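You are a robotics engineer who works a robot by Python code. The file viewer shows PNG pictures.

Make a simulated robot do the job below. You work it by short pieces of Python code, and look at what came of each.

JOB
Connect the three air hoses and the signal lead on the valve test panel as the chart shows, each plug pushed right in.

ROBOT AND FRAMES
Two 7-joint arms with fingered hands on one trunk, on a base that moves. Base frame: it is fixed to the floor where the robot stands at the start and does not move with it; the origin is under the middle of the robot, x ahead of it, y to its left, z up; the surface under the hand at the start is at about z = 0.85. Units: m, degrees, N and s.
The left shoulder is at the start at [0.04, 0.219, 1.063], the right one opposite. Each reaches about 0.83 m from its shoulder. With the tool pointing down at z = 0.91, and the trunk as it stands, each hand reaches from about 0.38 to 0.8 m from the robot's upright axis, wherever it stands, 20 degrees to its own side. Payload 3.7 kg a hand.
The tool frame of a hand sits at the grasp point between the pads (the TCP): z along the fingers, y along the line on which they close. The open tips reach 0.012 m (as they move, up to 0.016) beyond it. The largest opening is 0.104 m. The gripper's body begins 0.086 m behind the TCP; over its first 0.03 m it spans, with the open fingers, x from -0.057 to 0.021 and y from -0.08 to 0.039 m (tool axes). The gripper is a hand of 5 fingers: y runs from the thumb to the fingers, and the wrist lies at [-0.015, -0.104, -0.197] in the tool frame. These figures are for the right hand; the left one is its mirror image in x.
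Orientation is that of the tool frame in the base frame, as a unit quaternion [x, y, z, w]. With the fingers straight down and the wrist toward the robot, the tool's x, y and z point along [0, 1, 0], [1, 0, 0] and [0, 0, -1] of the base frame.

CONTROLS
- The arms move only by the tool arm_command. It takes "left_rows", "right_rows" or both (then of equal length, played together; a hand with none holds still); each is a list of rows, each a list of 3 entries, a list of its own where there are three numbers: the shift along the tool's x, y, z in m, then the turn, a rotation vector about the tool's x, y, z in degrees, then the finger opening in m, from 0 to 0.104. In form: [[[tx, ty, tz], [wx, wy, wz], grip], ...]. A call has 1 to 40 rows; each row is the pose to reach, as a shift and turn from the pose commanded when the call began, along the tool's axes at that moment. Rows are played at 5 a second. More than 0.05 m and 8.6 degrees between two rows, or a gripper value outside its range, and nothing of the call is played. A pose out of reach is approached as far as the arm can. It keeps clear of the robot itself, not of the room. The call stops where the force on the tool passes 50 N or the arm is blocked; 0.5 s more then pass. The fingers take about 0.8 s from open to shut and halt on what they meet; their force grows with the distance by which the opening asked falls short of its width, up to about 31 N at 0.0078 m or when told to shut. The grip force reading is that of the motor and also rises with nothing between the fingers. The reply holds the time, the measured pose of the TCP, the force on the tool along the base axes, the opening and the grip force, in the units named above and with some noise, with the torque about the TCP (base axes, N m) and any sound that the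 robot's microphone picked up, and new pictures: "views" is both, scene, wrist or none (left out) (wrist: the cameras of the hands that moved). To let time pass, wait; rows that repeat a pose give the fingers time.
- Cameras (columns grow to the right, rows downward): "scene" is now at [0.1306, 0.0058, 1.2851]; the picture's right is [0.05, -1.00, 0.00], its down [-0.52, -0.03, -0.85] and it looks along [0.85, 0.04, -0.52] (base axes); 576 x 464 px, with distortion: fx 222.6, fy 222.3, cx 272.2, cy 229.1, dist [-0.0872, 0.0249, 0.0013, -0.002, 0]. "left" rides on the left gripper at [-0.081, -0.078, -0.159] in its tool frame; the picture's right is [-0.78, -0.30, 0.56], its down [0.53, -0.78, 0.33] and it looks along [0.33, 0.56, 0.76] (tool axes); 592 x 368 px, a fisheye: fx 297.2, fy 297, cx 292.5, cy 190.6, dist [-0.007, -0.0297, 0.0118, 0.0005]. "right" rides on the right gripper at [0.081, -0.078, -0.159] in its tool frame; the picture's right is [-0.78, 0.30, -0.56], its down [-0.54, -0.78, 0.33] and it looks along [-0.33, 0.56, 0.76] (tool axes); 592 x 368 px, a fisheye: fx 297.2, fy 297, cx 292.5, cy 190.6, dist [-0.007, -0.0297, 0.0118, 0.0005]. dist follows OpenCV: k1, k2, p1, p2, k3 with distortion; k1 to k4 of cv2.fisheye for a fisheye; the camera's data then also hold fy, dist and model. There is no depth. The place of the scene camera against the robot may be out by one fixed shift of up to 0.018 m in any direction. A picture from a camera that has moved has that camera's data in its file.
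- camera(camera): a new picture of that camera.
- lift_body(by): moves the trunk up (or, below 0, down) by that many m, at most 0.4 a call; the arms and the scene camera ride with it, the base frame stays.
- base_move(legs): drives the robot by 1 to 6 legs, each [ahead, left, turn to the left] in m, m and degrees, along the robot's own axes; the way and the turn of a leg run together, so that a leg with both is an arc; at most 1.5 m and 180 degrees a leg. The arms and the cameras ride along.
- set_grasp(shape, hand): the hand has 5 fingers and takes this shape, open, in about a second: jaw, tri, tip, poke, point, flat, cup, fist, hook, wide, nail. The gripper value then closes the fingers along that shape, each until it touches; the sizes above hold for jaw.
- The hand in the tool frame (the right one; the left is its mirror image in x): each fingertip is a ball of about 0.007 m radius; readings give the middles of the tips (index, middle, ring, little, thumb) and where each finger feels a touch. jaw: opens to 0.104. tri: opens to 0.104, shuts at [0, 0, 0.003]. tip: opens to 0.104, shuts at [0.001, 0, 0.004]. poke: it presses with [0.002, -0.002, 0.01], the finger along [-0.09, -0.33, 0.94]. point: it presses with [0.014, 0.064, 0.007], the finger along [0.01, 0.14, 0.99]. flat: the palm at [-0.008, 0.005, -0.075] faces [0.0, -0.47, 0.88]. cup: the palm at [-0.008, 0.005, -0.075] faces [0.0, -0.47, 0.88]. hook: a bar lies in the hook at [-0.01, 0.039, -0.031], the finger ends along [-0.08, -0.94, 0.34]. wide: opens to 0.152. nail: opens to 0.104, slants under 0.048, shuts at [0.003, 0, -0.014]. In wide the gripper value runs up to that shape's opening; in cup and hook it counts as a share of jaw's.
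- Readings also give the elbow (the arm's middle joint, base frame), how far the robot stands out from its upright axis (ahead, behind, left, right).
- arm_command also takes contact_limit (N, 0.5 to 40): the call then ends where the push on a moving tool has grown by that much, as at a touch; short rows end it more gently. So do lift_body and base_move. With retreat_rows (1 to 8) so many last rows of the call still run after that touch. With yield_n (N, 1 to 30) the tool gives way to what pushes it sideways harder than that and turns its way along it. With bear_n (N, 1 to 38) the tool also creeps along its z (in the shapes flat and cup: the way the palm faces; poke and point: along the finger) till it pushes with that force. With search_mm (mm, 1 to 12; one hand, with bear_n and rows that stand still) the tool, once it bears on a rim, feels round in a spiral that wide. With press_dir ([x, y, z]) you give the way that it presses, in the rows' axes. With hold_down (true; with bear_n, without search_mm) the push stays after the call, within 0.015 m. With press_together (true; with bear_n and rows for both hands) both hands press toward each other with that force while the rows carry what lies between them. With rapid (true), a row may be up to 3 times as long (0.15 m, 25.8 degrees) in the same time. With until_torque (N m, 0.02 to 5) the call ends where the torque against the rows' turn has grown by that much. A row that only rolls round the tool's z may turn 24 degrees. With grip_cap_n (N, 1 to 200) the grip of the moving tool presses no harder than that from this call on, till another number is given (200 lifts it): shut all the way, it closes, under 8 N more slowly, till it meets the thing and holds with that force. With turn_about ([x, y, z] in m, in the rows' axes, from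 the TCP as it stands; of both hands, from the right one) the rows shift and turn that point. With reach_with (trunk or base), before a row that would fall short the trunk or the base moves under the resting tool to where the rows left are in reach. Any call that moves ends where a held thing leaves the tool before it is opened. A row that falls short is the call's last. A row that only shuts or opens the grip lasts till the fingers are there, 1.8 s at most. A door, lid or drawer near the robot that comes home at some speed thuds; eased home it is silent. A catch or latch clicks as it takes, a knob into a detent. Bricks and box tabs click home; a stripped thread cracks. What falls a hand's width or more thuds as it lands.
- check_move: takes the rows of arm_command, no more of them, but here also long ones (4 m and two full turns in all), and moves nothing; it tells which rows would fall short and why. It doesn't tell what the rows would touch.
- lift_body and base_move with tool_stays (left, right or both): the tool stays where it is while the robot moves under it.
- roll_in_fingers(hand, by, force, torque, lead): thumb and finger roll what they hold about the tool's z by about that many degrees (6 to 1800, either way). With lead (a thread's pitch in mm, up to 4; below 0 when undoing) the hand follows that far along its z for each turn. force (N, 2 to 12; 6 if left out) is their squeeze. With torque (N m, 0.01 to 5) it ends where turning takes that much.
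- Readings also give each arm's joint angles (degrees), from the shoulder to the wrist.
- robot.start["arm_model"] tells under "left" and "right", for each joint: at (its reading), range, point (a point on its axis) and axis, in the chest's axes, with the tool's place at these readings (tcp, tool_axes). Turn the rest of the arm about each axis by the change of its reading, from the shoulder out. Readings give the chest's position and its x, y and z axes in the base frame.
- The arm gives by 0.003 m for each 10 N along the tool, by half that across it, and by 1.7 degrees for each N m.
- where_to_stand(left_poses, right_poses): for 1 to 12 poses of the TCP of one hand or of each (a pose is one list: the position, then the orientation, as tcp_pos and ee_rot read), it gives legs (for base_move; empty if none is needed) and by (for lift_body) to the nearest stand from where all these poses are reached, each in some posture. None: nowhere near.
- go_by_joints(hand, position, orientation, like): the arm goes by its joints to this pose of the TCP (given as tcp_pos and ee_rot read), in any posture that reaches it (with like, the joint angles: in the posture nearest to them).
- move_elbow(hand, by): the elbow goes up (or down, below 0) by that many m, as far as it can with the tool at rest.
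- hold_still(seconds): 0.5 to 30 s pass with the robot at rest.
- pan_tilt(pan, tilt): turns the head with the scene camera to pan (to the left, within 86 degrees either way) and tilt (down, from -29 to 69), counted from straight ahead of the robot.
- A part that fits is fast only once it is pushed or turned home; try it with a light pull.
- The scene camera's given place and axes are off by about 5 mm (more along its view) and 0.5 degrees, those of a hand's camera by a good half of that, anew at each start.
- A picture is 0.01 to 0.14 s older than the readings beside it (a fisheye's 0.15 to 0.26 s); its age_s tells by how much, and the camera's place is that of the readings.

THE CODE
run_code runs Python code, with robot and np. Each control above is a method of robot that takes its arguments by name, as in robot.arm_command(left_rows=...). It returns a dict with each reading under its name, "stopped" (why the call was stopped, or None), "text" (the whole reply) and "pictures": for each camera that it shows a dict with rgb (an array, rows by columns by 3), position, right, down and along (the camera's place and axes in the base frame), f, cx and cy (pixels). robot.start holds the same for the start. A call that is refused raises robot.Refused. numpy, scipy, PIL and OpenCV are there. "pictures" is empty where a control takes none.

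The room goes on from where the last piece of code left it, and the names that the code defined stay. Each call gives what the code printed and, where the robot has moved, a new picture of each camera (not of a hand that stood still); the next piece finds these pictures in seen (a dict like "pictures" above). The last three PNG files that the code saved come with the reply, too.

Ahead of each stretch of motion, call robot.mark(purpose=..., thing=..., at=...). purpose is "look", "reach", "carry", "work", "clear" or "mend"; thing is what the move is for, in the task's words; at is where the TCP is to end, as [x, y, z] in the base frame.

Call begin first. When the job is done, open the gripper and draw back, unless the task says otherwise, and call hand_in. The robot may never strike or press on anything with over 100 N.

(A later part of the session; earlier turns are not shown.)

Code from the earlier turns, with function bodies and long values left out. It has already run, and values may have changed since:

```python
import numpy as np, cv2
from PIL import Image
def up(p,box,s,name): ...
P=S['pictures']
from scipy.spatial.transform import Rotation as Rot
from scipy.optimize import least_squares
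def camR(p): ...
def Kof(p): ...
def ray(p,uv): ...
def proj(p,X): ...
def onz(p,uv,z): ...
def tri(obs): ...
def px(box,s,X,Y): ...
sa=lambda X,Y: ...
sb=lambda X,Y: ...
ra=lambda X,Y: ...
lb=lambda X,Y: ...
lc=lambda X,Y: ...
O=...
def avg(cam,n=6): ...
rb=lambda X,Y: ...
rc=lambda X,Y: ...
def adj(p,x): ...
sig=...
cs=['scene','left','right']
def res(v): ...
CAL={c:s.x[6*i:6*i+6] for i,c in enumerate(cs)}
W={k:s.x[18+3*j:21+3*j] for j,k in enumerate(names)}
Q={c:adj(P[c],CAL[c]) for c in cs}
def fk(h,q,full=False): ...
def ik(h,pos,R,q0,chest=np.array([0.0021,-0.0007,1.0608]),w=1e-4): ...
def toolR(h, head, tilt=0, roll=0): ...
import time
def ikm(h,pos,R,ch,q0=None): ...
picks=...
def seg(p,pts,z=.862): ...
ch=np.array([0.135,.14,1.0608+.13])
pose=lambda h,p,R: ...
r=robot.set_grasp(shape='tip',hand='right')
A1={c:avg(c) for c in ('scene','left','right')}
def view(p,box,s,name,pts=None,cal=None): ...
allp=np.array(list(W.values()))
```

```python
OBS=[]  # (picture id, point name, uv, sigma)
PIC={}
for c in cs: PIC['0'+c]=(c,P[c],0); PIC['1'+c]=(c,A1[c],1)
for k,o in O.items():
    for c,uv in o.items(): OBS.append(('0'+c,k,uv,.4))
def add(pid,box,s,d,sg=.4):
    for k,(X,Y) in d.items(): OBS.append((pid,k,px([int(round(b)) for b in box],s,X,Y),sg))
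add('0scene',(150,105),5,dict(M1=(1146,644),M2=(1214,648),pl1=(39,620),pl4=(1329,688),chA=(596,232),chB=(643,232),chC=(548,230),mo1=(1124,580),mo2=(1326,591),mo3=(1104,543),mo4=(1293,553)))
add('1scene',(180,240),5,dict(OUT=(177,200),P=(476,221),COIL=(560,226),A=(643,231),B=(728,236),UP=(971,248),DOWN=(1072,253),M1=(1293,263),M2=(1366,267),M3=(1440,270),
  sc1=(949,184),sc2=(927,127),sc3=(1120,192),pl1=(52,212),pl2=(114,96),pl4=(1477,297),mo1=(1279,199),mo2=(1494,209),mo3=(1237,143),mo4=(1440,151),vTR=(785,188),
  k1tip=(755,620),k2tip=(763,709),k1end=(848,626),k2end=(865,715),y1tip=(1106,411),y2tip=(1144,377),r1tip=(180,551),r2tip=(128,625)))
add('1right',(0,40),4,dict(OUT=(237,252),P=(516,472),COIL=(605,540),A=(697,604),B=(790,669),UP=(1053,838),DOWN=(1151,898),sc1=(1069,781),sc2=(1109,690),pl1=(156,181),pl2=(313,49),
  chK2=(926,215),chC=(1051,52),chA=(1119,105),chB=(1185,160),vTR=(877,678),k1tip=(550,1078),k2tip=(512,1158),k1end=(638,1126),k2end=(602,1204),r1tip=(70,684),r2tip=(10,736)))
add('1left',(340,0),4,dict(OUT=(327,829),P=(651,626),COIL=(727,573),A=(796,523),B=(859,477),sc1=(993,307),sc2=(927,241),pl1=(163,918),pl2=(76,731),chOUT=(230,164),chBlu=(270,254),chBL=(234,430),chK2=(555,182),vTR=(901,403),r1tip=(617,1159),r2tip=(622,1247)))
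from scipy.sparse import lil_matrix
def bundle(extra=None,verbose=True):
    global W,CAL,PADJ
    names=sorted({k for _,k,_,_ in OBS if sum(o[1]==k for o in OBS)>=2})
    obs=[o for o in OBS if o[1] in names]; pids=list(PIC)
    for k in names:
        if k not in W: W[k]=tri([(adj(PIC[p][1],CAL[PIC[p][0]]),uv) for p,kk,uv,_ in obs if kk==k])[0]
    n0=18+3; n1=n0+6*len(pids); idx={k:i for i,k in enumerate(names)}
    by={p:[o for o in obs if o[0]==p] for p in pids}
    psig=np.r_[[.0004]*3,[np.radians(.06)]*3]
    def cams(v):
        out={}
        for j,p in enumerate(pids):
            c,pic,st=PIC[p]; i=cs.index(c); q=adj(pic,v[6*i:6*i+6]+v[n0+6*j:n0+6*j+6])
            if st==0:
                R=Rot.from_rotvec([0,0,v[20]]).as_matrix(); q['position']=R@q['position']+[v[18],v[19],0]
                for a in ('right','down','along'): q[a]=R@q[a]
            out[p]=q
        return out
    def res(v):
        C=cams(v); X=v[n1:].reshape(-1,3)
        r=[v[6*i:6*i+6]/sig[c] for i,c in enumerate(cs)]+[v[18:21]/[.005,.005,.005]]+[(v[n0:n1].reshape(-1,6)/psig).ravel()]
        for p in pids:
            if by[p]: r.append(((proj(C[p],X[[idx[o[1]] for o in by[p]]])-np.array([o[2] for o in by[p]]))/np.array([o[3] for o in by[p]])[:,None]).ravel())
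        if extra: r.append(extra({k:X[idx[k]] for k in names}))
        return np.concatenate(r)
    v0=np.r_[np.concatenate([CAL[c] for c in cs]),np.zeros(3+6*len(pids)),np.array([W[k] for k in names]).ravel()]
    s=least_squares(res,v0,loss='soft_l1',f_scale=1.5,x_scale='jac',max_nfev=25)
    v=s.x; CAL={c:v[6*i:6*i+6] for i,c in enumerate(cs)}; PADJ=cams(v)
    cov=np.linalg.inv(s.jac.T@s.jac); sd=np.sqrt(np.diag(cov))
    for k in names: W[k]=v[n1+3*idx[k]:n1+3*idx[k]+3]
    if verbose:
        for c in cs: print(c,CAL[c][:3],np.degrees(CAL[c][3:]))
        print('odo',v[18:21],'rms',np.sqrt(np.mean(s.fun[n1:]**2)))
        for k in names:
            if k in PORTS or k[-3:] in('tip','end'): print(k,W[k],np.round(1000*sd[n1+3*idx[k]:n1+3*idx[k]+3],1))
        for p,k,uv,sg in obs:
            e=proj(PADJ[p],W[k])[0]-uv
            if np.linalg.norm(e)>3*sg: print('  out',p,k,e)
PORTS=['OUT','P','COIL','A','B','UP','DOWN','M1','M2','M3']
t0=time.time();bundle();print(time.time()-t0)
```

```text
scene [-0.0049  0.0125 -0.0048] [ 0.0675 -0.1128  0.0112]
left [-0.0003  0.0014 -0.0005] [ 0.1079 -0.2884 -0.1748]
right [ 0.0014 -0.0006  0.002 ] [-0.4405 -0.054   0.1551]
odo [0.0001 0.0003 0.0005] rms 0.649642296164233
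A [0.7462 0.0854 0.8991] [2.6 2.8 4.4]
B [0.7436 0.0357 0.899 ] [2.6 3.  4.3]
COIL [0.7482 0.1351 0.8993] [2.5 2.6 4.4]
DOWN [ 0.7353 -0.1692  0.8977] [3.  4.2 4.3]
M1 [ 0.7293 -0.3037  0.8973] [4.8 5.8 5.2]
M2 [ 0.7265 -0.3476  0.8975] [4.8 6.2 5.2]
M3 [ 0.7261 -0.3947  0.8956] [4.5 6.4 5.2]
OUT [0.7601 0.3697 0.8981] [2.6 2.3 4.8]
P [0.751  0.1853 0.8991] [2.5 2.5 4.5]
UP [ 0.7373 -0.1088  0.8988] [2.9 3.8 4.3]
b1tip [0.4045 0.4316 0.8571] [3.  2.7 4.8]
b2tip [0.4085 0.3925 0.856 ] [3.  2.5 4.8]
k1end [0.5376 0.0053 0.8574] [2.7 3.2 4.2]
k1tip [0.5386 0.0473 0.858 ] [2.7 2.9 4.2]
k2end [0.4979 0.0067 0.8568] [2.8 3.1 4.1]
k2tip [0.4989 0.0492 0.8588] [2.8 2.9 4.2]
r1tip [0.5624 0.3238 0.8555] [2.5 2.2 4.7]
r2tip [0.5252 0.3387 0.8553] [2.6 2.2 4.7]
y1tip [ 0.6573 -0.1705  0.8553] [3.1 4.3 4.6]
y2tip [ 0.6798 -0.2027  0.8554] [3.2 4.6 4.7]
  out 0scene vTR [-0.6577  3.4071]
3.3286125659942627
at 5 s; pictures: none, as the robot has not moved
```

```python
from scipy.spatial.transform import Slerp
from scipy.interpolate import PchipInterpolator, CubicSpline
LAST={'r':r}
print(r['right_tcp_pos'],r['right_ee_rot'])
def cur(h):
    r=LAST['r']; return np.array(r[h+'_tcp_pos'],float),Rot.from_quat(r[h+'_ee_rot']).as_matrix()
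GR={'left':.104,'right':.104}
def rows_for(h,wps,step=.035,astep=7.0,start=None,ease=True,nmin=2):
    # wps: list of (pos,R,grip); smooth path through them
    p0,R0=cur(h) if start is None else start
    Ps=[p0]+[np.array(w[0],float) for w in wps]; Rs=[R0]+[w[1] for w in wps]; G=[GR[h]]+[w[2] for w in wps]
    d=[max(np.linalg.norm(Ps[i+1]-Ps[i])/step,np.degrees(Rot.from_matrix(Rs[i].T@Rs[i+1]).magnitude())/astep,1e-3) for i in range(len(wps))]
    s=np.r_[0,np.cumsum(d)]
    fp=PchipInterpolator(s,np.array(Ps)) if len(s)>2 else (lambda u:Ps[0]+np.outer(u/s[-1],Ps[1]-Ps[0]))
    fr=Slerp(s,Rot.from_matrix(np.array(Rs)))
    n=max(nmin,int(np.ceil(s[-1]))+(2 if ease else 0))
    while True:
        v=np.ones(n)
        if ease and n>=4: v[0]=.45; v[-1]=.3; v[-2]=.7
        u=np.clip(np.cumsum(v)/v.sum()*s[-1],0,s[-1])
        X=fp(u); RR=fr(u).as_matrix(); g=np.interp(u,s,G)
        dX=np.linalg.norm(np.diff(np.vstack([p0,X]),axis=0),axis=1)
        RA=np.concatenate([[R0],RR]); dA=[np.degrees(Rot.from_matrix(RA[i].T@RA[i+1]).magnitude()) for i in range(n)]
        if dX.max()<.048 and max(dA)<8.3: break
        n+=1
    return [[(R0.T@(X[i]-p0)).round(5).tolist(),np.degrees(Rot.from_matrix(R0.T@RR[i]).as_rotvec()).round(3).tolist(),round(float(g[i]),4)] for i in range(n)]
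def brief(r,h):
    R=Rot.from_quat(r[h+'_ee_rot']).as_matrix()
    print('t',r.get('t'),'stop:',r['stopped'],'| pos',np.array(r[h+'_tcp_pos']),'F',r[h+'_contact_force'],'T',r[h+'_ft_torque'],'w',r[h+'_grip_width'],'gf',r[h+'_grasp_force'],'q',r[h+'_joint angles'])
    known=('t','robot x, y, heading','stands out','chest position','chest axes','head pan, tilt','trunk travel left (down, up)','text','stopped','pictures')
    std=('tcp_pos','ee_rot','contact_force','ft_torque','grip_width','grasp_force','shape','fingertips','joint angles','elbow')
    for k,v in r.items():
        if k not in known and k.split('_',1)[-1] not in std: print('   ',k,':',v)
def cmd(h,rows,**kw):
    r=robot.arm_command(**{h+'_rows':rows},**kw); LAST['r']=r; GR[h]=rows[-1][2]; brief(r,h); return r
def go(h,wps,step=.035,astep=7.,ease=True,**kw):
    return cmd(h,rows_for(h,wps,step,astep,ease=ease),**kw)
def chk(h,wps):
    rows=rows_for(h,wps); t=robot.check_move(**{h+'_rows':rows})['text']; print(len(rows),t)
def hv(a): return np.array([np.cos(np.radians(a)),np.sin(np.radians(a)),0])
TILT=20
c=np.array([.6357,-.185,.861]); Rg=toolR('right',34,TILT)
wps=[(c+[0,0,.06],Rg,.03)]
chk('right',wps)
chk('right',wps+[(c,Rg,.03),(c+[0,0,.06],Rg,.03),(W['A']+[-.1,0,.01],toolR('right',-2.4,TILT,15),.03),(W['A']+[-.013,0,0],toolR('right',-2.4,TILT,15),.03)][:3])
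view(A1['scene'],(330,120,450,240),8,'a.png')
```

```text
[0.6172, 0.0116, 1.2263] [0.709, 0.705, -0.001, -0.001]
13 every row is in reach
right fingertips at the last pose, as now bent (base frame): [[0.669, -0.232, 0.918], [0.614, -0.196, 0.961], [0.597, -0.201, 0.962], [0.587, -0.207, 0.962], [0.603, -0.136, 0.919]]
27 every row is in reach
right fingertips at the last pose, as now bent (base frame): [[0.645, 0.03, 0.891], [0.622, 0.079, 0.948], [0.605, 0.084, 0.951], [0.593, 0.086, 0.951], [0.65, 0.143, 0.922]]
at 5 s; pictures: scene, a.png
```

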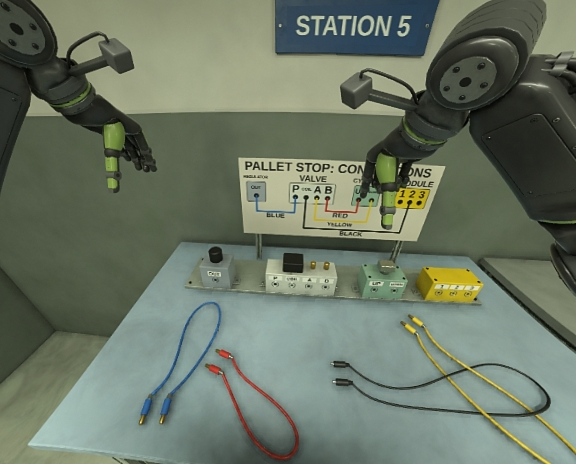

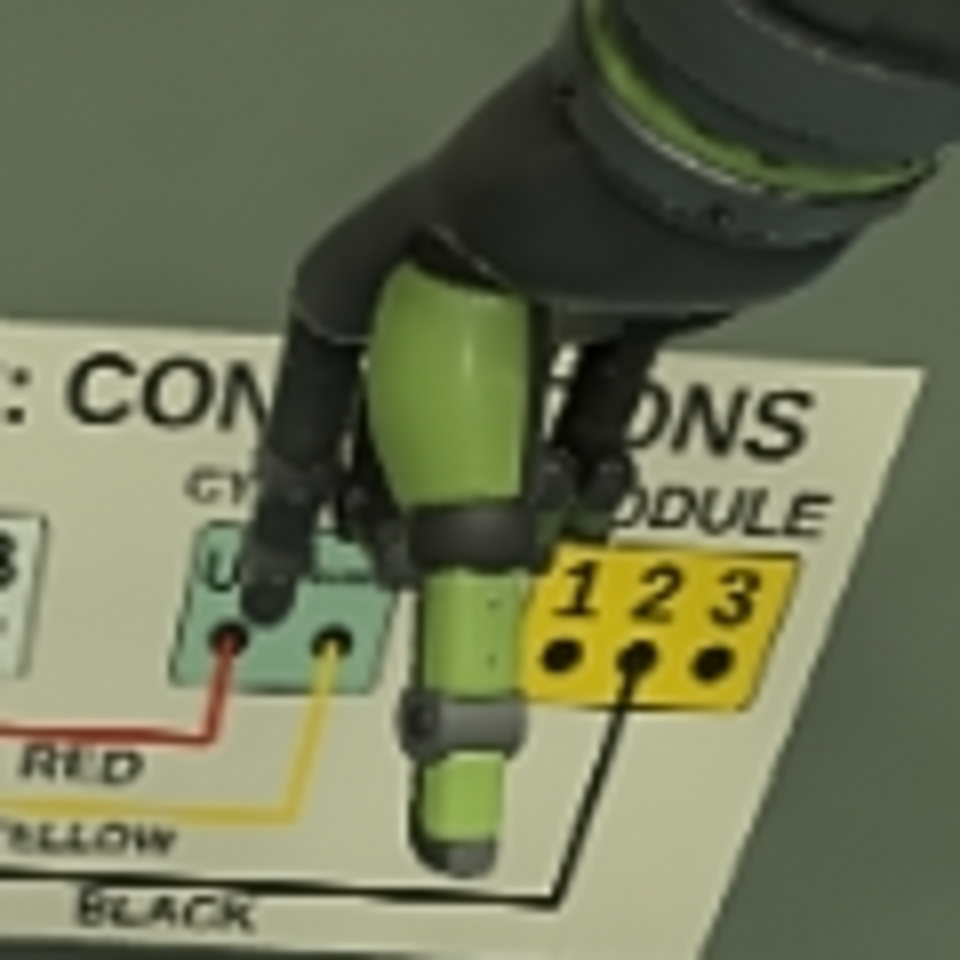

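```python
robot.mark(purpose='reach',thing='yellow air hose plug',at=c.tolist())
r=go('right',[(c+[0,0,.055],Rg,.03)])
print(r['right_fingertips'])
A2=avg('right',4); S2=avg('scene',4)
allp=np.array(list(W.values()))
view(A2,(0,0,592,368),3,'a.png',allp,CAL['right'])
```

```text
t 8.9 stop: None | pos [ 0.6366 -0.1846  0.9163] F [-0.2, 0.5, -0.6] T [0.03, 0.01, 0.0] w 0.0281 gf 0.1 q [67.9, 70.7, -79.0, 120.1, 37.4, -80.0, 117.2]
    right joints allow a turn about the tool's z of : [80.0, -60.0]
[[-0.0001, 0.0219, 0.0038], [-0.0091, -0.0035, -0.0471], [-0.0248, -0.0073, -0.0544], [-0.0368, -0.0074, -0.0621], [-0.0001, -0.023, 0.0023]]
at 9 s; pictures: scene, right, a.png
```

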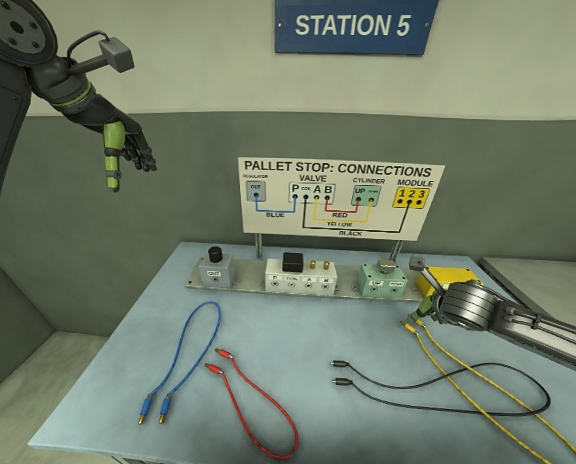

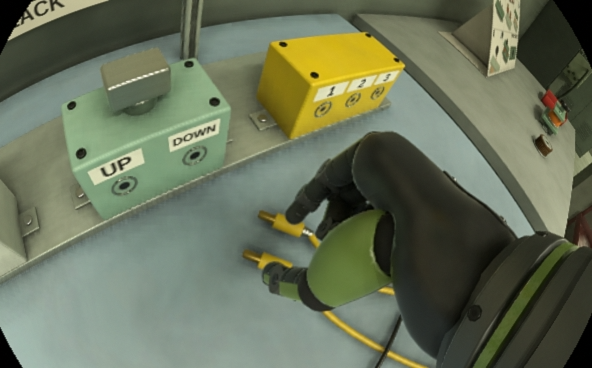

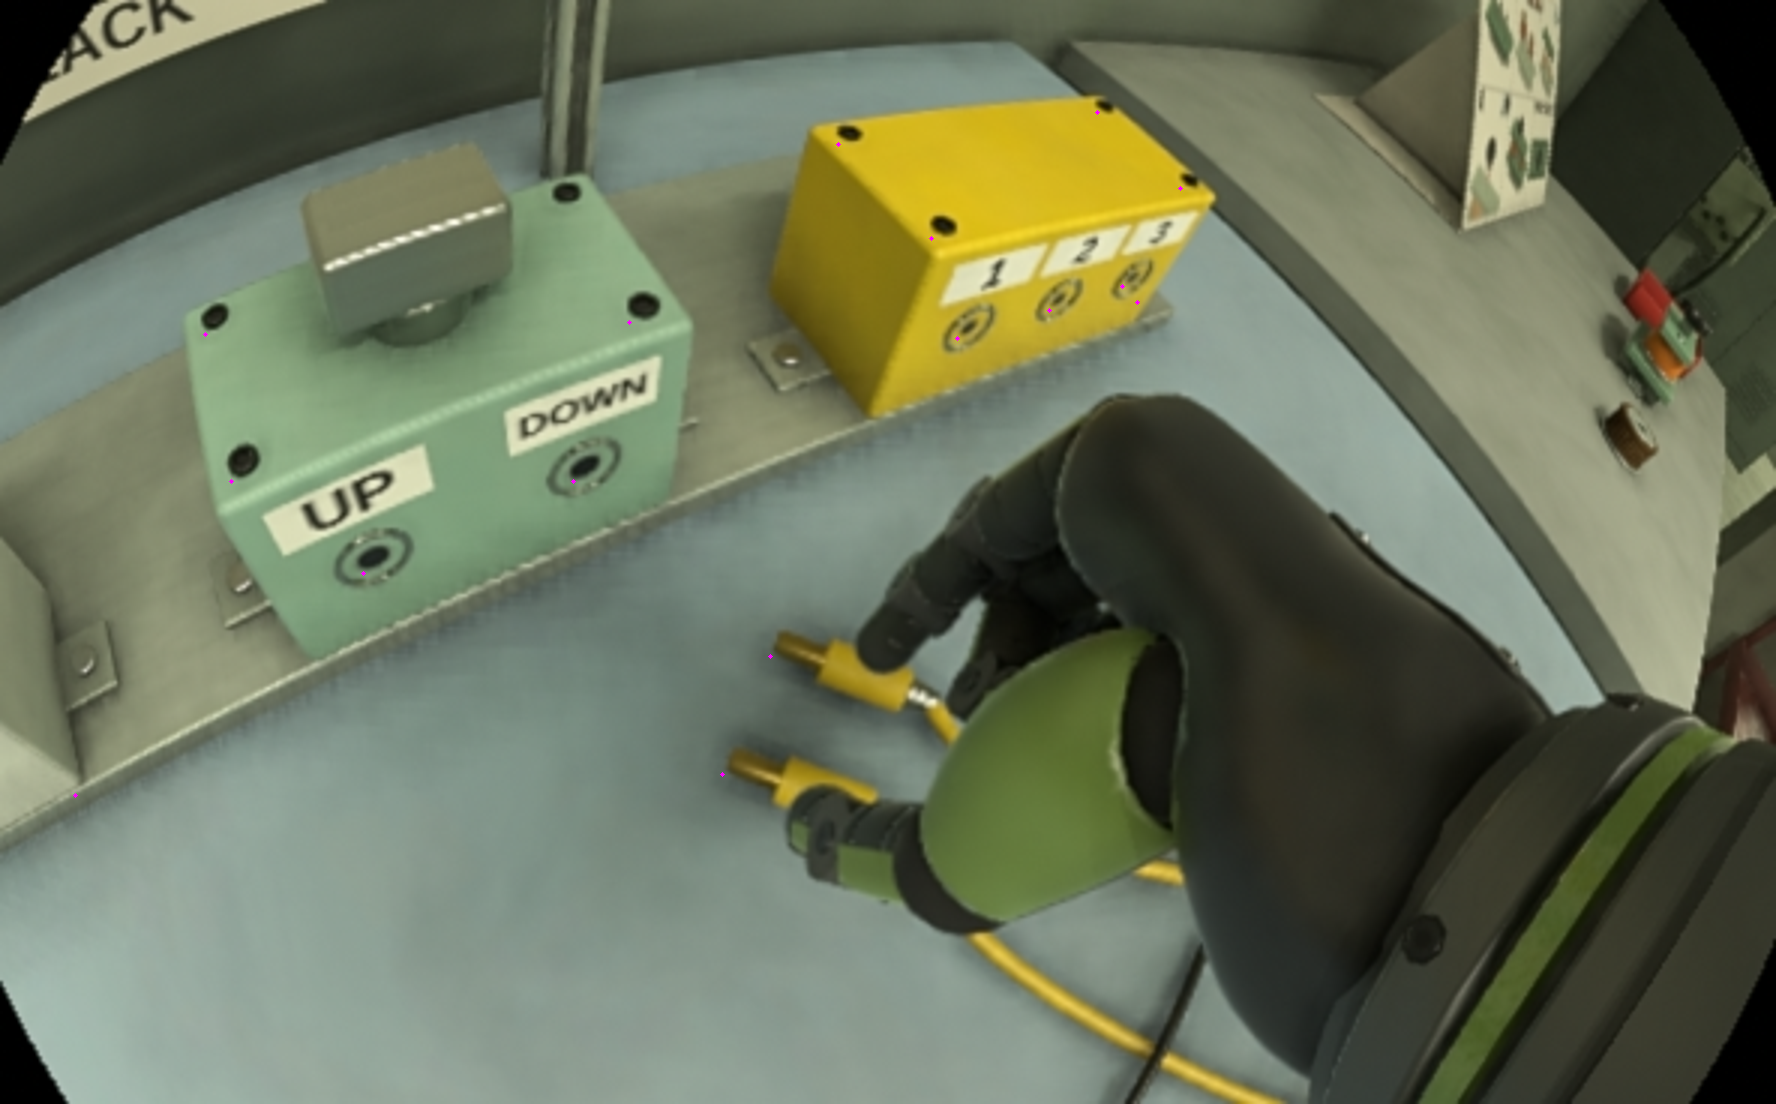

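```python
view(A2,(95,135,225,205),12,'a.png')
view(A2,(295,70,405,130),12,'b.png')
view(A2,(230,195,330,300),12,'c.png')
```

```text
at 9 s; pictures: a.png, b.png, c.png
```

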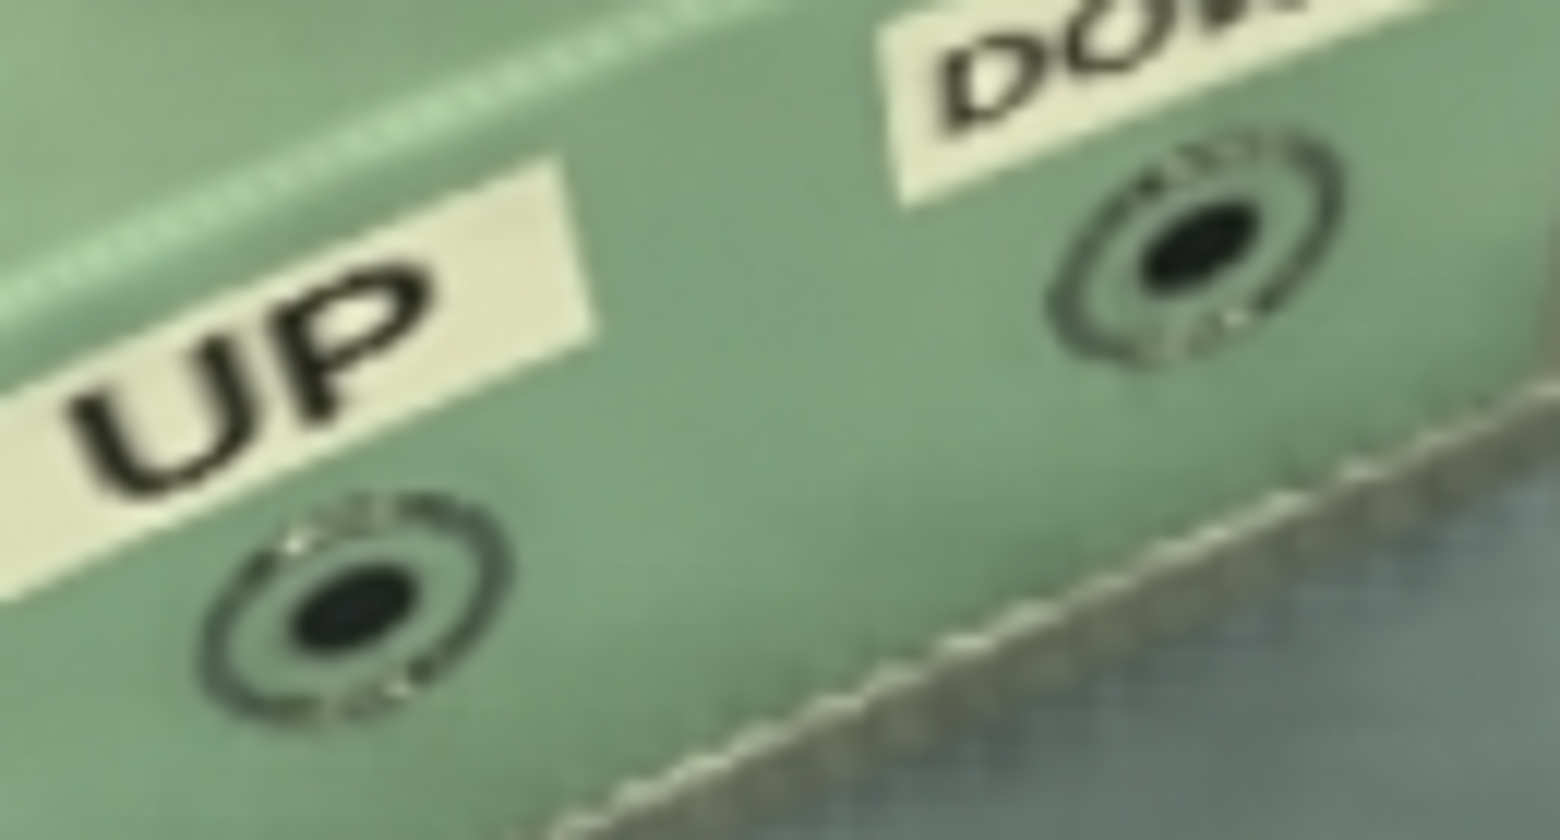

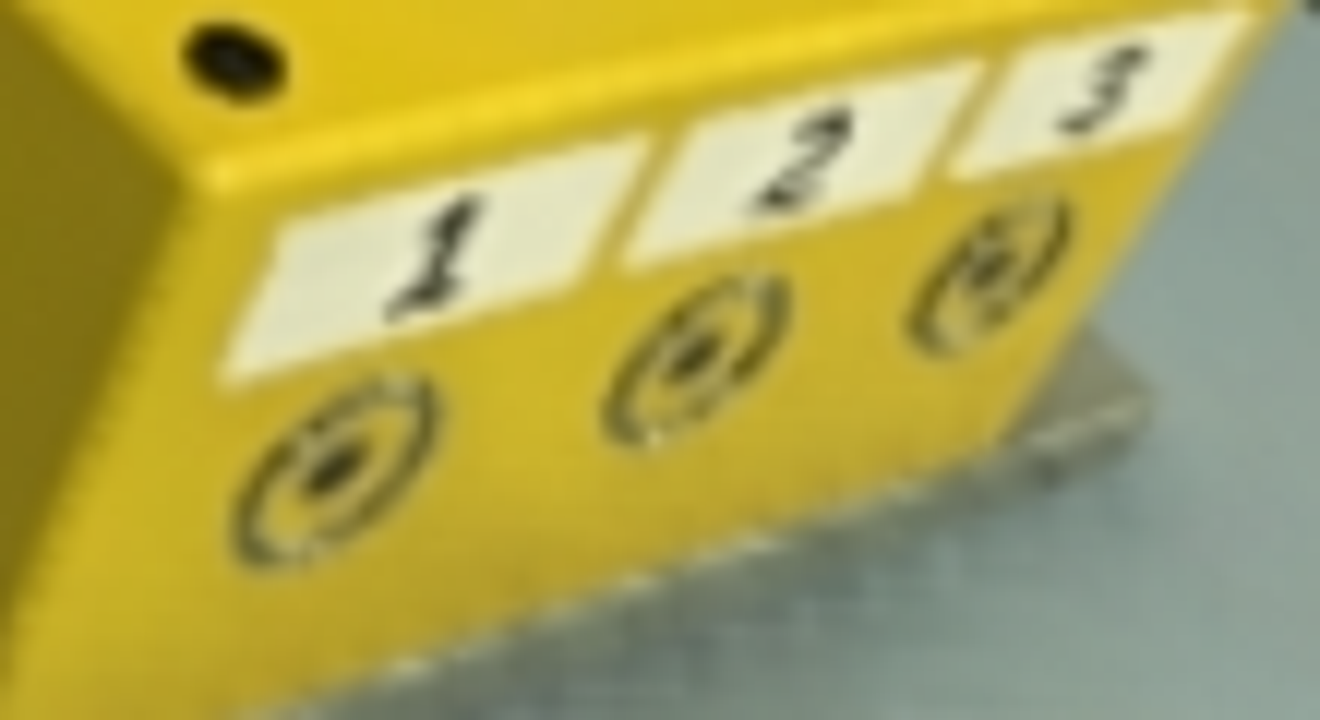

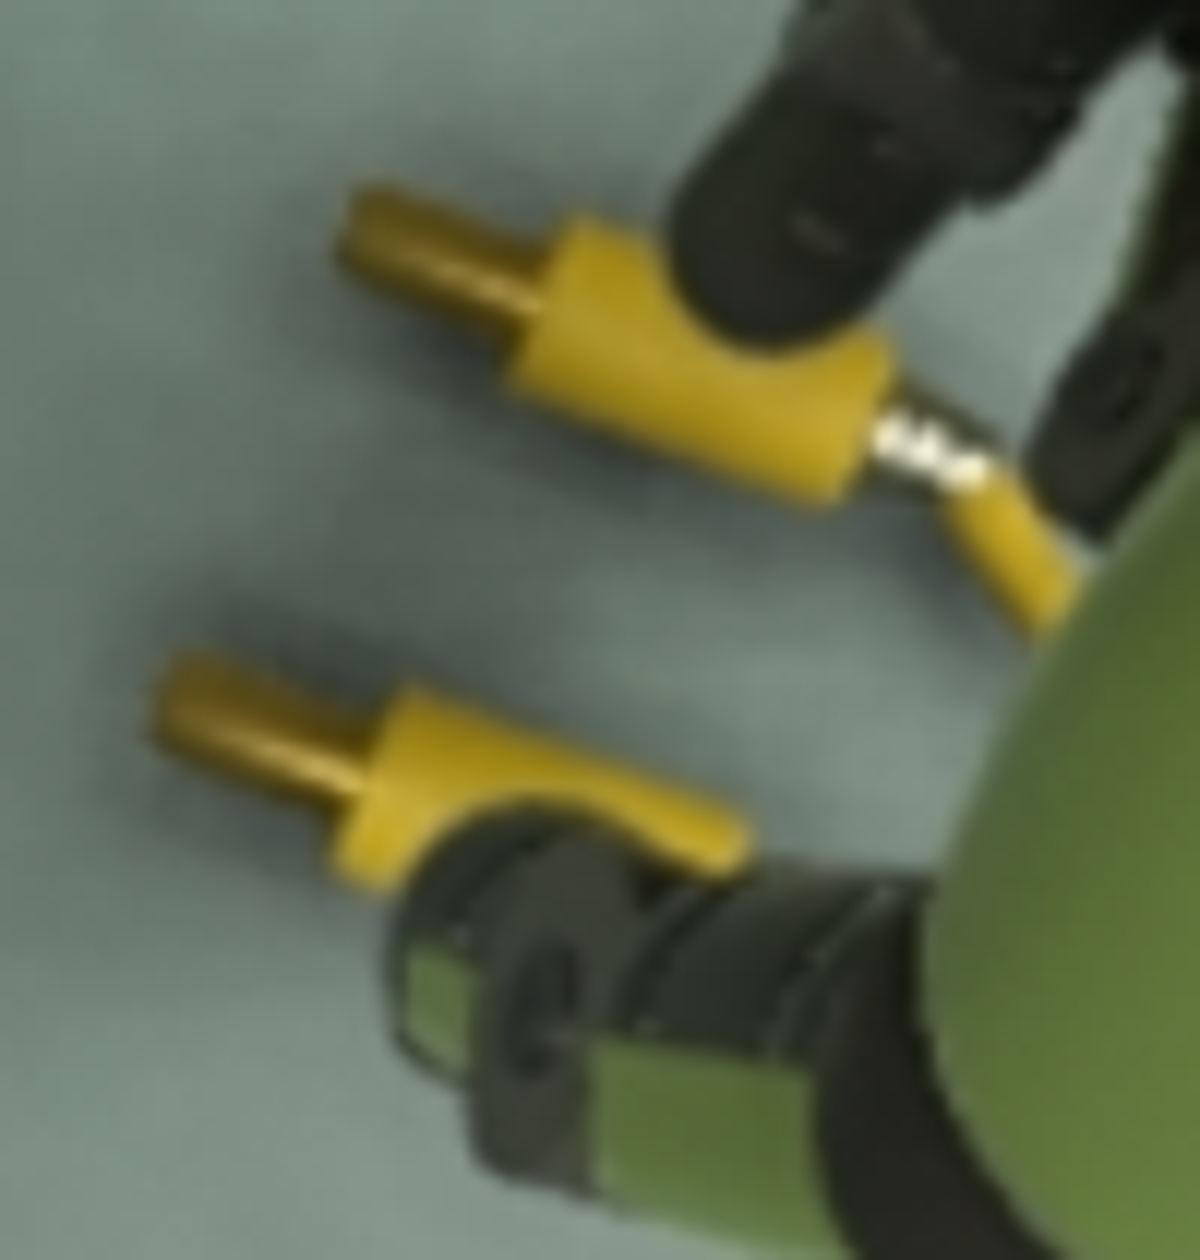

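```python
OBS=[o for o in OBS if not(o[0]=='0scene' and o[1] in('vTR','vBR'))]
OBS=[(p,k,uv,.8 if k[-3:] in('tip','end') else sg) for p,k,uv,sg in OBS]
PIC['2right']=('right',A2,1)
add('2right',(95,135),12,dict(UP=(354,610),DOWN=(1198,248)),.2)
add('2right',(295,70),12,dict(M1=(334,470),M2=(694,358),M3=(989,270),mo1=(235,62)),.2)
add('2right',(0,0),3,dict(sc1=(243,460),sc2=(214,317),sc3=(644,305),sc4=(567,192),mo3=(849,133),mo4=(1104,105),mo2=(1190,180)),.3)
add('2right',(230,195),12,dict(y1tip=(166,690),y2tip=(350,222)),.6)
add('0right',(60,0),5,dict(sc4=(1248,564)))
add('1scene',(180,240),5,dict(sc4=(1088,136)))
add('1right',(0,40),4,dict(sc4=(1269,799)))
def ex(X):
    # all ports on one level and in one upright plane
    A=np.array([X[k] for k in PORTS]); z=A[:,2]-A[:,2].mean(); f=np.polyfit(A[:,1],A[:,0],1)
    return np.r_[z/.0004,(A[:,0]-np.polyval(f,A[:,1]))/.0004]
bundle(ex)
A=np.array([W[k] for k in PORTS]); print(np.degrees(np.arctan(np.polyfit(A[:,1],A[:,0],1)[0])), np.linalg.norm(np.diff(A,axis=0),axis=1))
cc=lambda X,Y:px((230,195),12,X,Y)
for z in (.857,.860):
    seg(PADJ['2right'],[cc(350,222),cc(543,300),cc(868,420)],z); seg(PADJ['2right'],[cc(166,690),cc(370,778),cc(718,918)],z)
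    seg(PADJ['2right'],[cc(580,213),cc(505,385)],z);seg(PADJ['2right'],[cc(415,683),cc(328,868)],z);seg(PADJ['2right'],[cc(280,672),cc(235,785)],z)
```

```text
scene [-0.0036  0.0128 -0.0073] [ 0.1045  0.0798 -0.0659]
left [ 0.0013  0.0007 -0.0027] [ 0.1933 -0.1471 -0.1459]
right [0.0022 0.0023 0.0011] [-0.4559  0.1945  0.1895]
odo [-0.      0.0006  0.0001] rms 0.3468512073712082
A [0.7445 0.0815 0.9003] [1.6 1.2 2.5]
B [0.742  0.0318 0.9002] [1.6 1.3 2.5]
COIL [0.7468 0.1312 0.9002] [1.7 1.2 2.5]
DOWN [ 0.7323 -0.1725  0.9002] [1.5 1.5 2.5]
M1 [ 0.7259 -0.3072  0.9003] [1.6 1.9 2.5]
M2 [ 0.7237 -0.352   0.9003] [1.7 2.1 2.5]
M3 [ 0.7217 -0.3968  0.9002] [1.7 2.2 2.5]
OUT [0.7581 0.3653 0.9001] [2.1 1.4 2.5]
P [0.7493 0.1813 0.9003] [1.7 1.2 2.5]
UP [ 0.7352 -0.1126  0.9003] [1.5 1.3 2.5]
b1tip [0.4037 0.4288 0.857 ] [2.3 2.8 4.5]
b2tip [0.4077 0.3897 0.8561] [2.3 2.5 4.5]
k1end [0.5359 0.0018 0.8586] [1.6 1.3 3.3]
k1tip [0.537  0.0438 0.859 ] [1.6 1.3 3.3]
k2end [0.4963 0.0032 0.8578] [1.5 1.3 3.3]
k2tip [0.4974 0.0458 0.8596] [1.5 1.3 3.3]
r1tip [0.5612 0.3203 0.856 ] [2.  1.5 3.5]
r2tip [0.5241 0.3353 0.8557] [2.  1.5 3.5]
y1tip [ 0.6561 -0.1746  0.856 ] [1.5 1.5 3.2]
y2tip [ 0.6786 -0.2066  0.8563] [1.7 1.8 3.4]
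2.7364981150717114 [0.1842 0.0502 0.0497 0.0499 0.1445 0.06   0.1349 0.0449 0.0448]
[array([ 0.6785, -0.2061,  0.857 ]), array([ 0.6659, -0.2148,  0.857 ]), array([ 0.6451, -0.23  ,  0.857 ])] [np.float64(15.3), np.float64(25.7)] 35.6
[array([ 0.656 , -0.1743,  0.857 ]), array([ 0.6432, -0.1825,  0.857 ]), array([ 0.6216, -0.1969,  0.857 ])] [np.float64(15.2), np.float64(26.0)] 33.3
[array([ 0.6701, -0.2215,  0.857 ]), array([ 0.6619, -0.2083,  0.857 ])] [np.float64(15.5)] -58.1
[array([ 0.6471, -0.1893,  0.857 ]), array([ 0.6396, -0.1763,  0.857 ])] [np.float64(15.0)] -59.9
[array([ 0.6529, -0.1817,  0.857 ]), array([ 0.6479, -0.1744,  0.857 ])] [np.float64(8.9)] -55.9
[array([ 0.6776, -0.2049,  0.86  ]), array([ 0.6652, -0.2134,  0.86  ]), array([ 0.6447, -0.2284,  0.86  ])] [np.float64(15.1), np.float64(25.4)] 35.6
[array([ 0.6554, -0.1734,  0.86  ]), array([ 0.6428, -0.1816,  0.86  ]), array([ 0.6214, -0.1958,  0.86  ])] [np.float64(15.0), np.float64(25.6)] 33.3
[array([ 0.6693, -0.2201,  0.86  ]), array([ 0.6612, -0.207 ,  0.86  ])] [np.float64(15.3)] -58.1
[array([ 0.6466, -0.1883,  0.86  ]), array([ 0.6392, -0.1754,  0.86  ])] [np.float64(14.8)] -59.9
[array([ 0.6523, -0.1808,  0.86  ]), array([ 0.6474, -0.1735,  0.86  ])] [np.float64(8.8)] -55.9
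at 9 s; pictures: none, as the robot has not moved
```

```python
Rg=toolR('right',33.5,TILT)
pc=np.array([.6324,-.1897,.8575])
tg=pc-.003*Rg[:,2]
robot.mark(purpose='reach',thing='yellow air hose plug',at=tg.tolist())
r=go('right',[(tg+[0,0,.02],Rg,.026),(tg+[0,0,-.003],Rg,.026)],step=.012,contact_limit=2.5)
print(r['text'])
A3=avg('right',3); view(A3,(200,170,360,320),8,'a.png')
```

```text
t 12.0 stop: stopped in row 7 (right hand): the force on the tool changed by as much as was asked; the commanded pose now lies on the row's line, as far along as the tool got | pos [ 0.6314 -0.1898  0.8635] F [0.3, -0.1, 0.3] T [-0.02, 0.02, 0.01] w 0.0259 gf 0.1 q [60.9, 69.9, -81.3, 117.4, 29.7, -74.5, 122.1]
    right_touch : [None, None, None, None, [-0.0064, -0.0233, 0.0118]]
    right joints allow a turn about the tool's z of : [80.0, -70.0]
    stopped in row 7 (right hand) : the force on the tool changed by as much as was asked; the commanded pose now lies on the row's line, as far along as the tool got
t: 12.0
left_tcp_pos: [0.6505, 0.4473, 1.2618]
left_ee_rot: [0.709, 0.705, -0.001, -0.001]
left_contact_force: [0.5, 0.0, 0.6]
left_ft_torque: [0.01, 0.02, 0.04]
left_grip_width: 0.1037
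left_grasp_force: 0.0
left_shape: jaw
left_fingertips: [[-0.0059, 0.058, 0.0036], [0.011, 0.0581, 0.0037], [0.0279, 0.0604, -0.0002], [0.043, 0.0571, -0.0197], [-0.001, -0.0588, 0.0023]]
left_joint angles: [99.3, 43.4, -42.5, 88.5, 67.3, -115.4, 31.6]
left_elbow: [0.4248, 0.5877, 1.2241]
right_tcp_pos: [0.6314, -0.1898, 0.8635]
right_ee_rot: [0.942, 0.285, 0.168, -0.05]
right_contact_force: [0.3, -0.1, 0.3]
right_ft_torque: [-0.02, 0.02, 0.01]
right_grip_width: 0.0259
right_grasp_force: 0.1
right_shape: tip
right_fingertips: [[0.0002, 0.0208, 0.0041], [-0.0091, -0.0035, -0.0471], [-0.0248, -0.0073, -0.0544], [-0.0368, -0.0074, -0.0621], [0.0001, -0.0208, 0.0026]]
right_touch: [-, -, -, -, [-0.0064, -0.0233, 0.0118]]
right_joint angles: [60.9, 69.9, -81.3, 117.4, 29.7, -74.5, 122.1]
right_elbow: [0.2987, -0.3459, 1.1103]
right joints allow a turn about the tool's z of: [80.0, -70.0]
trunk travel left (down, up): [-0.407, 0.064]
robot x, y, heading: [0.1523, 0.1606, -0.3]
stands out: [0.576, 0.339, 0.506, 0.579]
chest position: [0.1523, 0.1614, 1.1705]
chest axes: [[1.0, -0.0062, -0.0019], [0.0062, 1.0, 0.0003], [0.0019, -0.0003, 1.0]]
head pan, tilt: [2.7, 31.4]
stopped in row 7 (right hand): the force on the tool changed by as much as was asked; the commanded pose now lies on the row's line, as far along as the tool got
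at 12 s; pictures: scene, right, a.png
```

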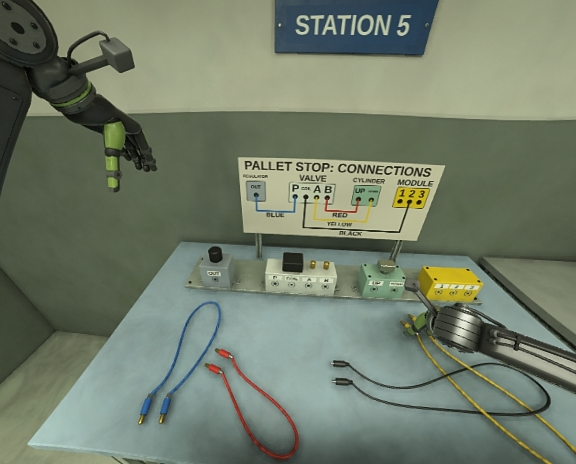

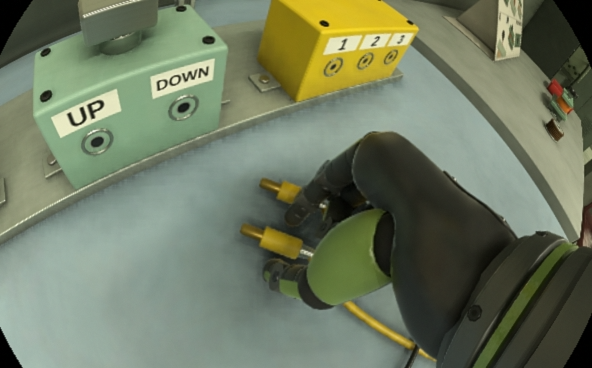

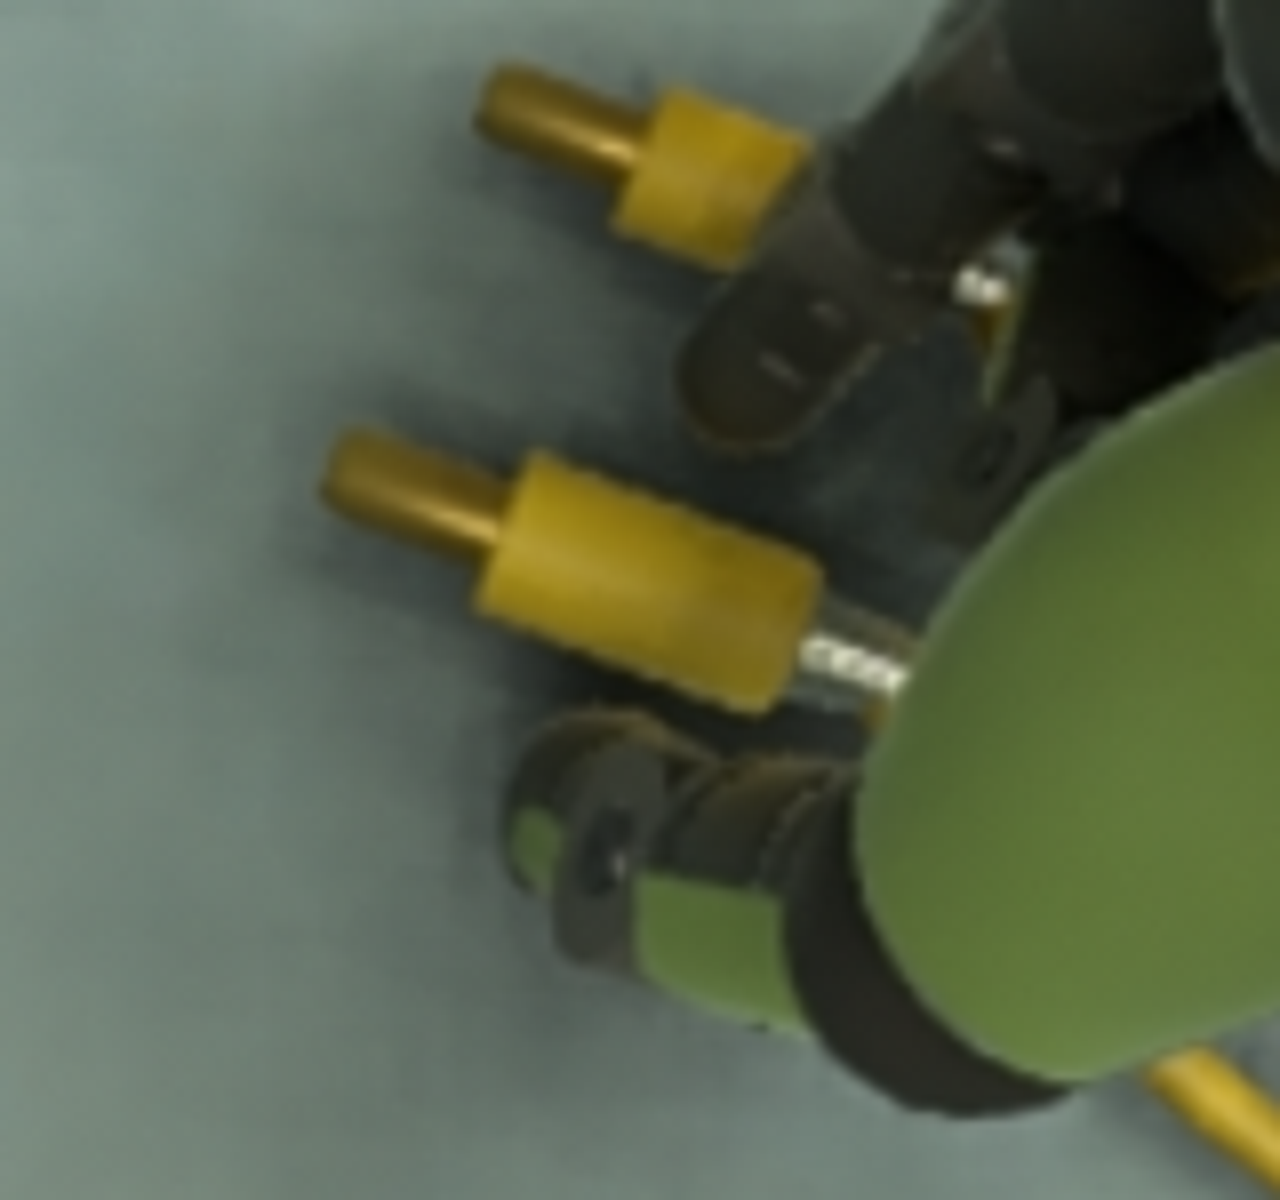

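```python
r=cmd('right',[[[0,0,0],[0,0,0],0.0]])
print(r['right_fingertips'])
A4=avg('right',3); view(A4,(200,170,360,320),8,'a.png')
```

```text
t 13.5 stop: None | pos [ 0.6309 -0.1909  0.8638] F [-0.5, -0.2, 2.0] T [0.0, 0.02, -0.03] w 0.0053 gf 30.7 q [60.9, 69.9, -81.3, 117.5, 29.6, -74.5, 122.2]
    left_mean force : [0.01, -0.19, -0.05]
    right_mean force : [-0.01, -0.13, 0.69]
    right_touch : [[0.0, 0.0038, 0.0053], None, None, None, [0.0001, -0.0078, 0.0039]]
    right joints allow a turn about the tool's z of : [80.0, -70.0]
[[0.0017, 0.008, 0.0037], [-0.0096, -0.0033, -0.0513], [-0.0248, -0.0062, -0.0599], [-0.0364, -0.0073, -0.0661], [-0.0004, -0.0117, 0.0024]]
at 13 s; pictures: scene, right, a.png
```

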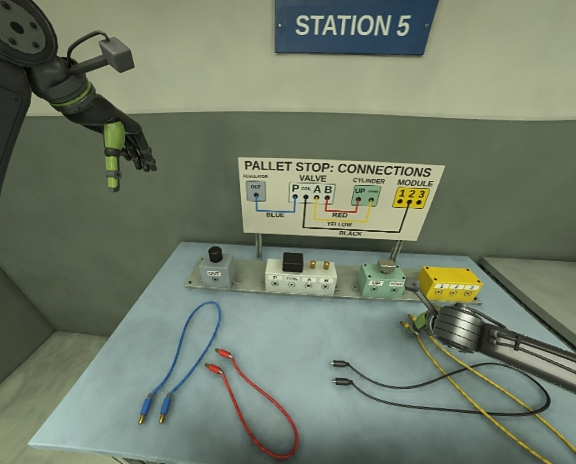

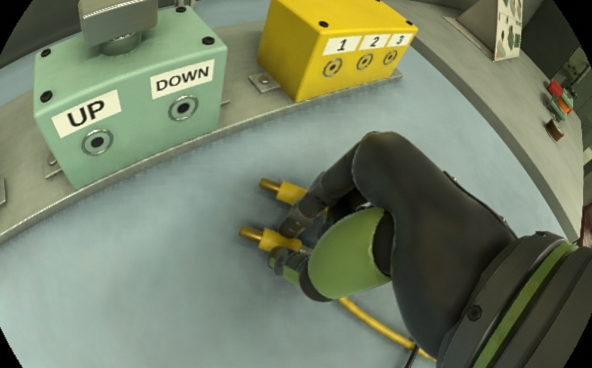

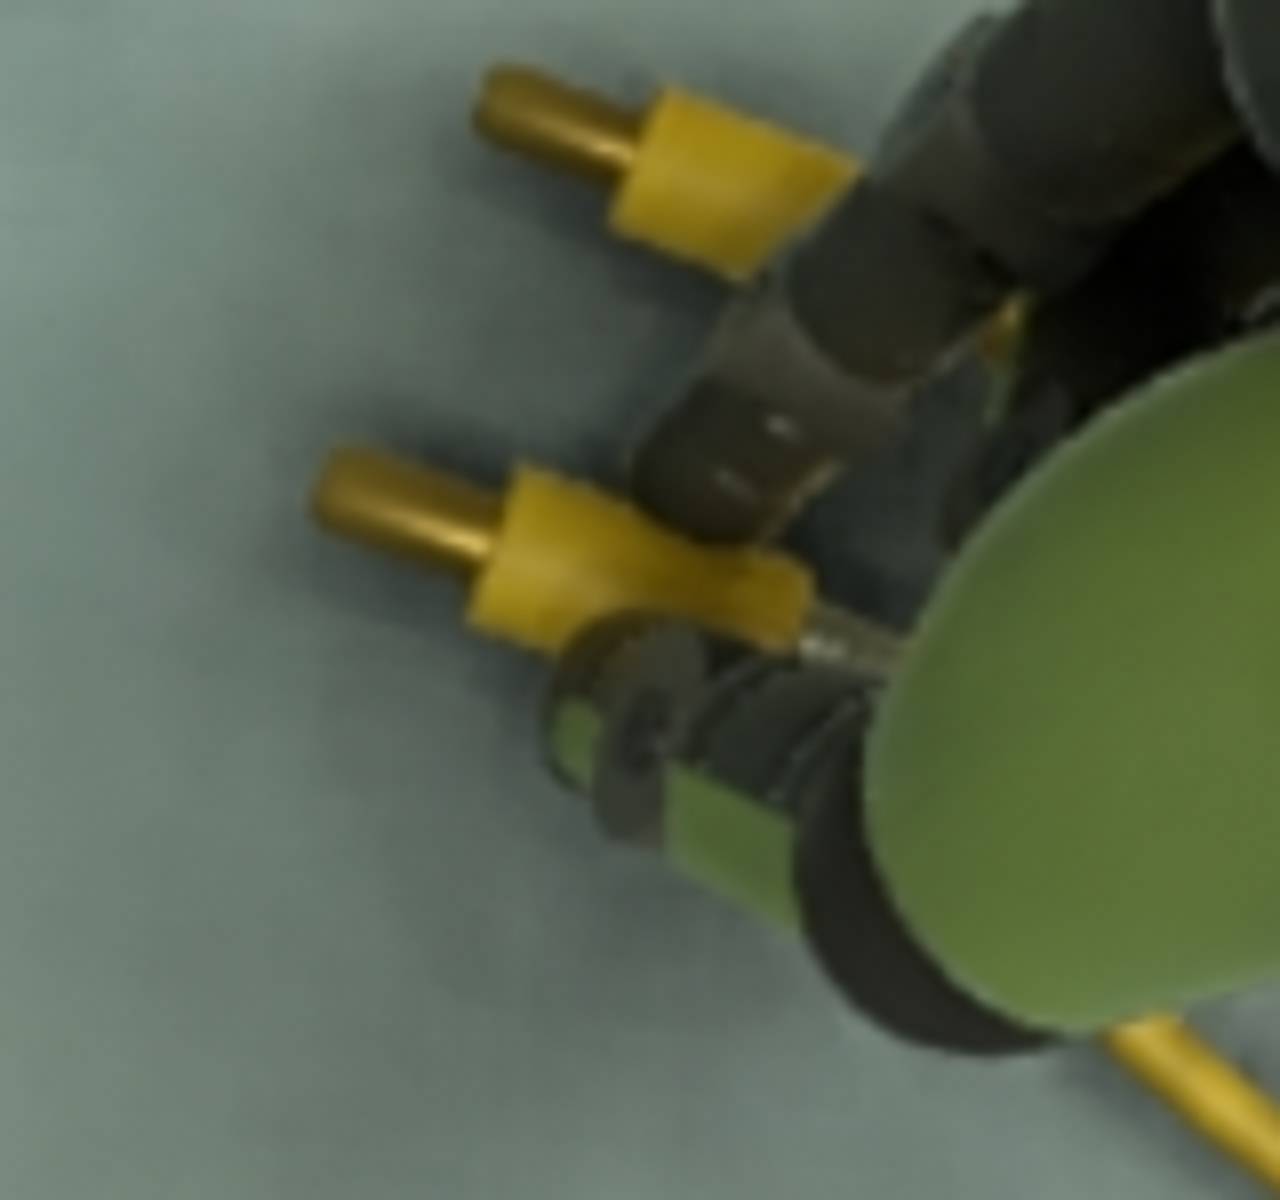

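```python
robot.mark(purpose='carry',thing='yellow air hose plug to valve port A',at=(W['A']+[-.06,0,0]).tolist())
p,R=cur('right')
r=go('right',[(p+[0,0,.03],R,0)],step=.012)
print(r['right_fingertips'])
A5=avg('right',3); view(A5,(200,170,360,320),8,'a.png')
```

```text
t 14.8 stop: None | pos [ 0.6313 -0.1909  0.8926] F [0.8, 0.7, -1.4] T [0.03, -0.05, 0.01] w 0.0055 gf 31.2 q [63.4, 71.2, -78.9, 119.8, 33.5, -77.5, 119.5]
    right_touch : [[0.0, 0.0048, 0.0051], None, None, None, [-0.0004, -0.0076, 0.0045]]
    right joints allow a turn about the tool's z of : [80.0, -60.0]
[[0.0017, 0.008, 0.0037], [-0.0081, -0.0014, -0.0585], [-0.0248, -0.0045, -0.0658], [-0.0375, -0.0046, -0.0706], [0.0, -0.0119, 0.0021]]
at 15 s; pictures: scene, right, a.png
```

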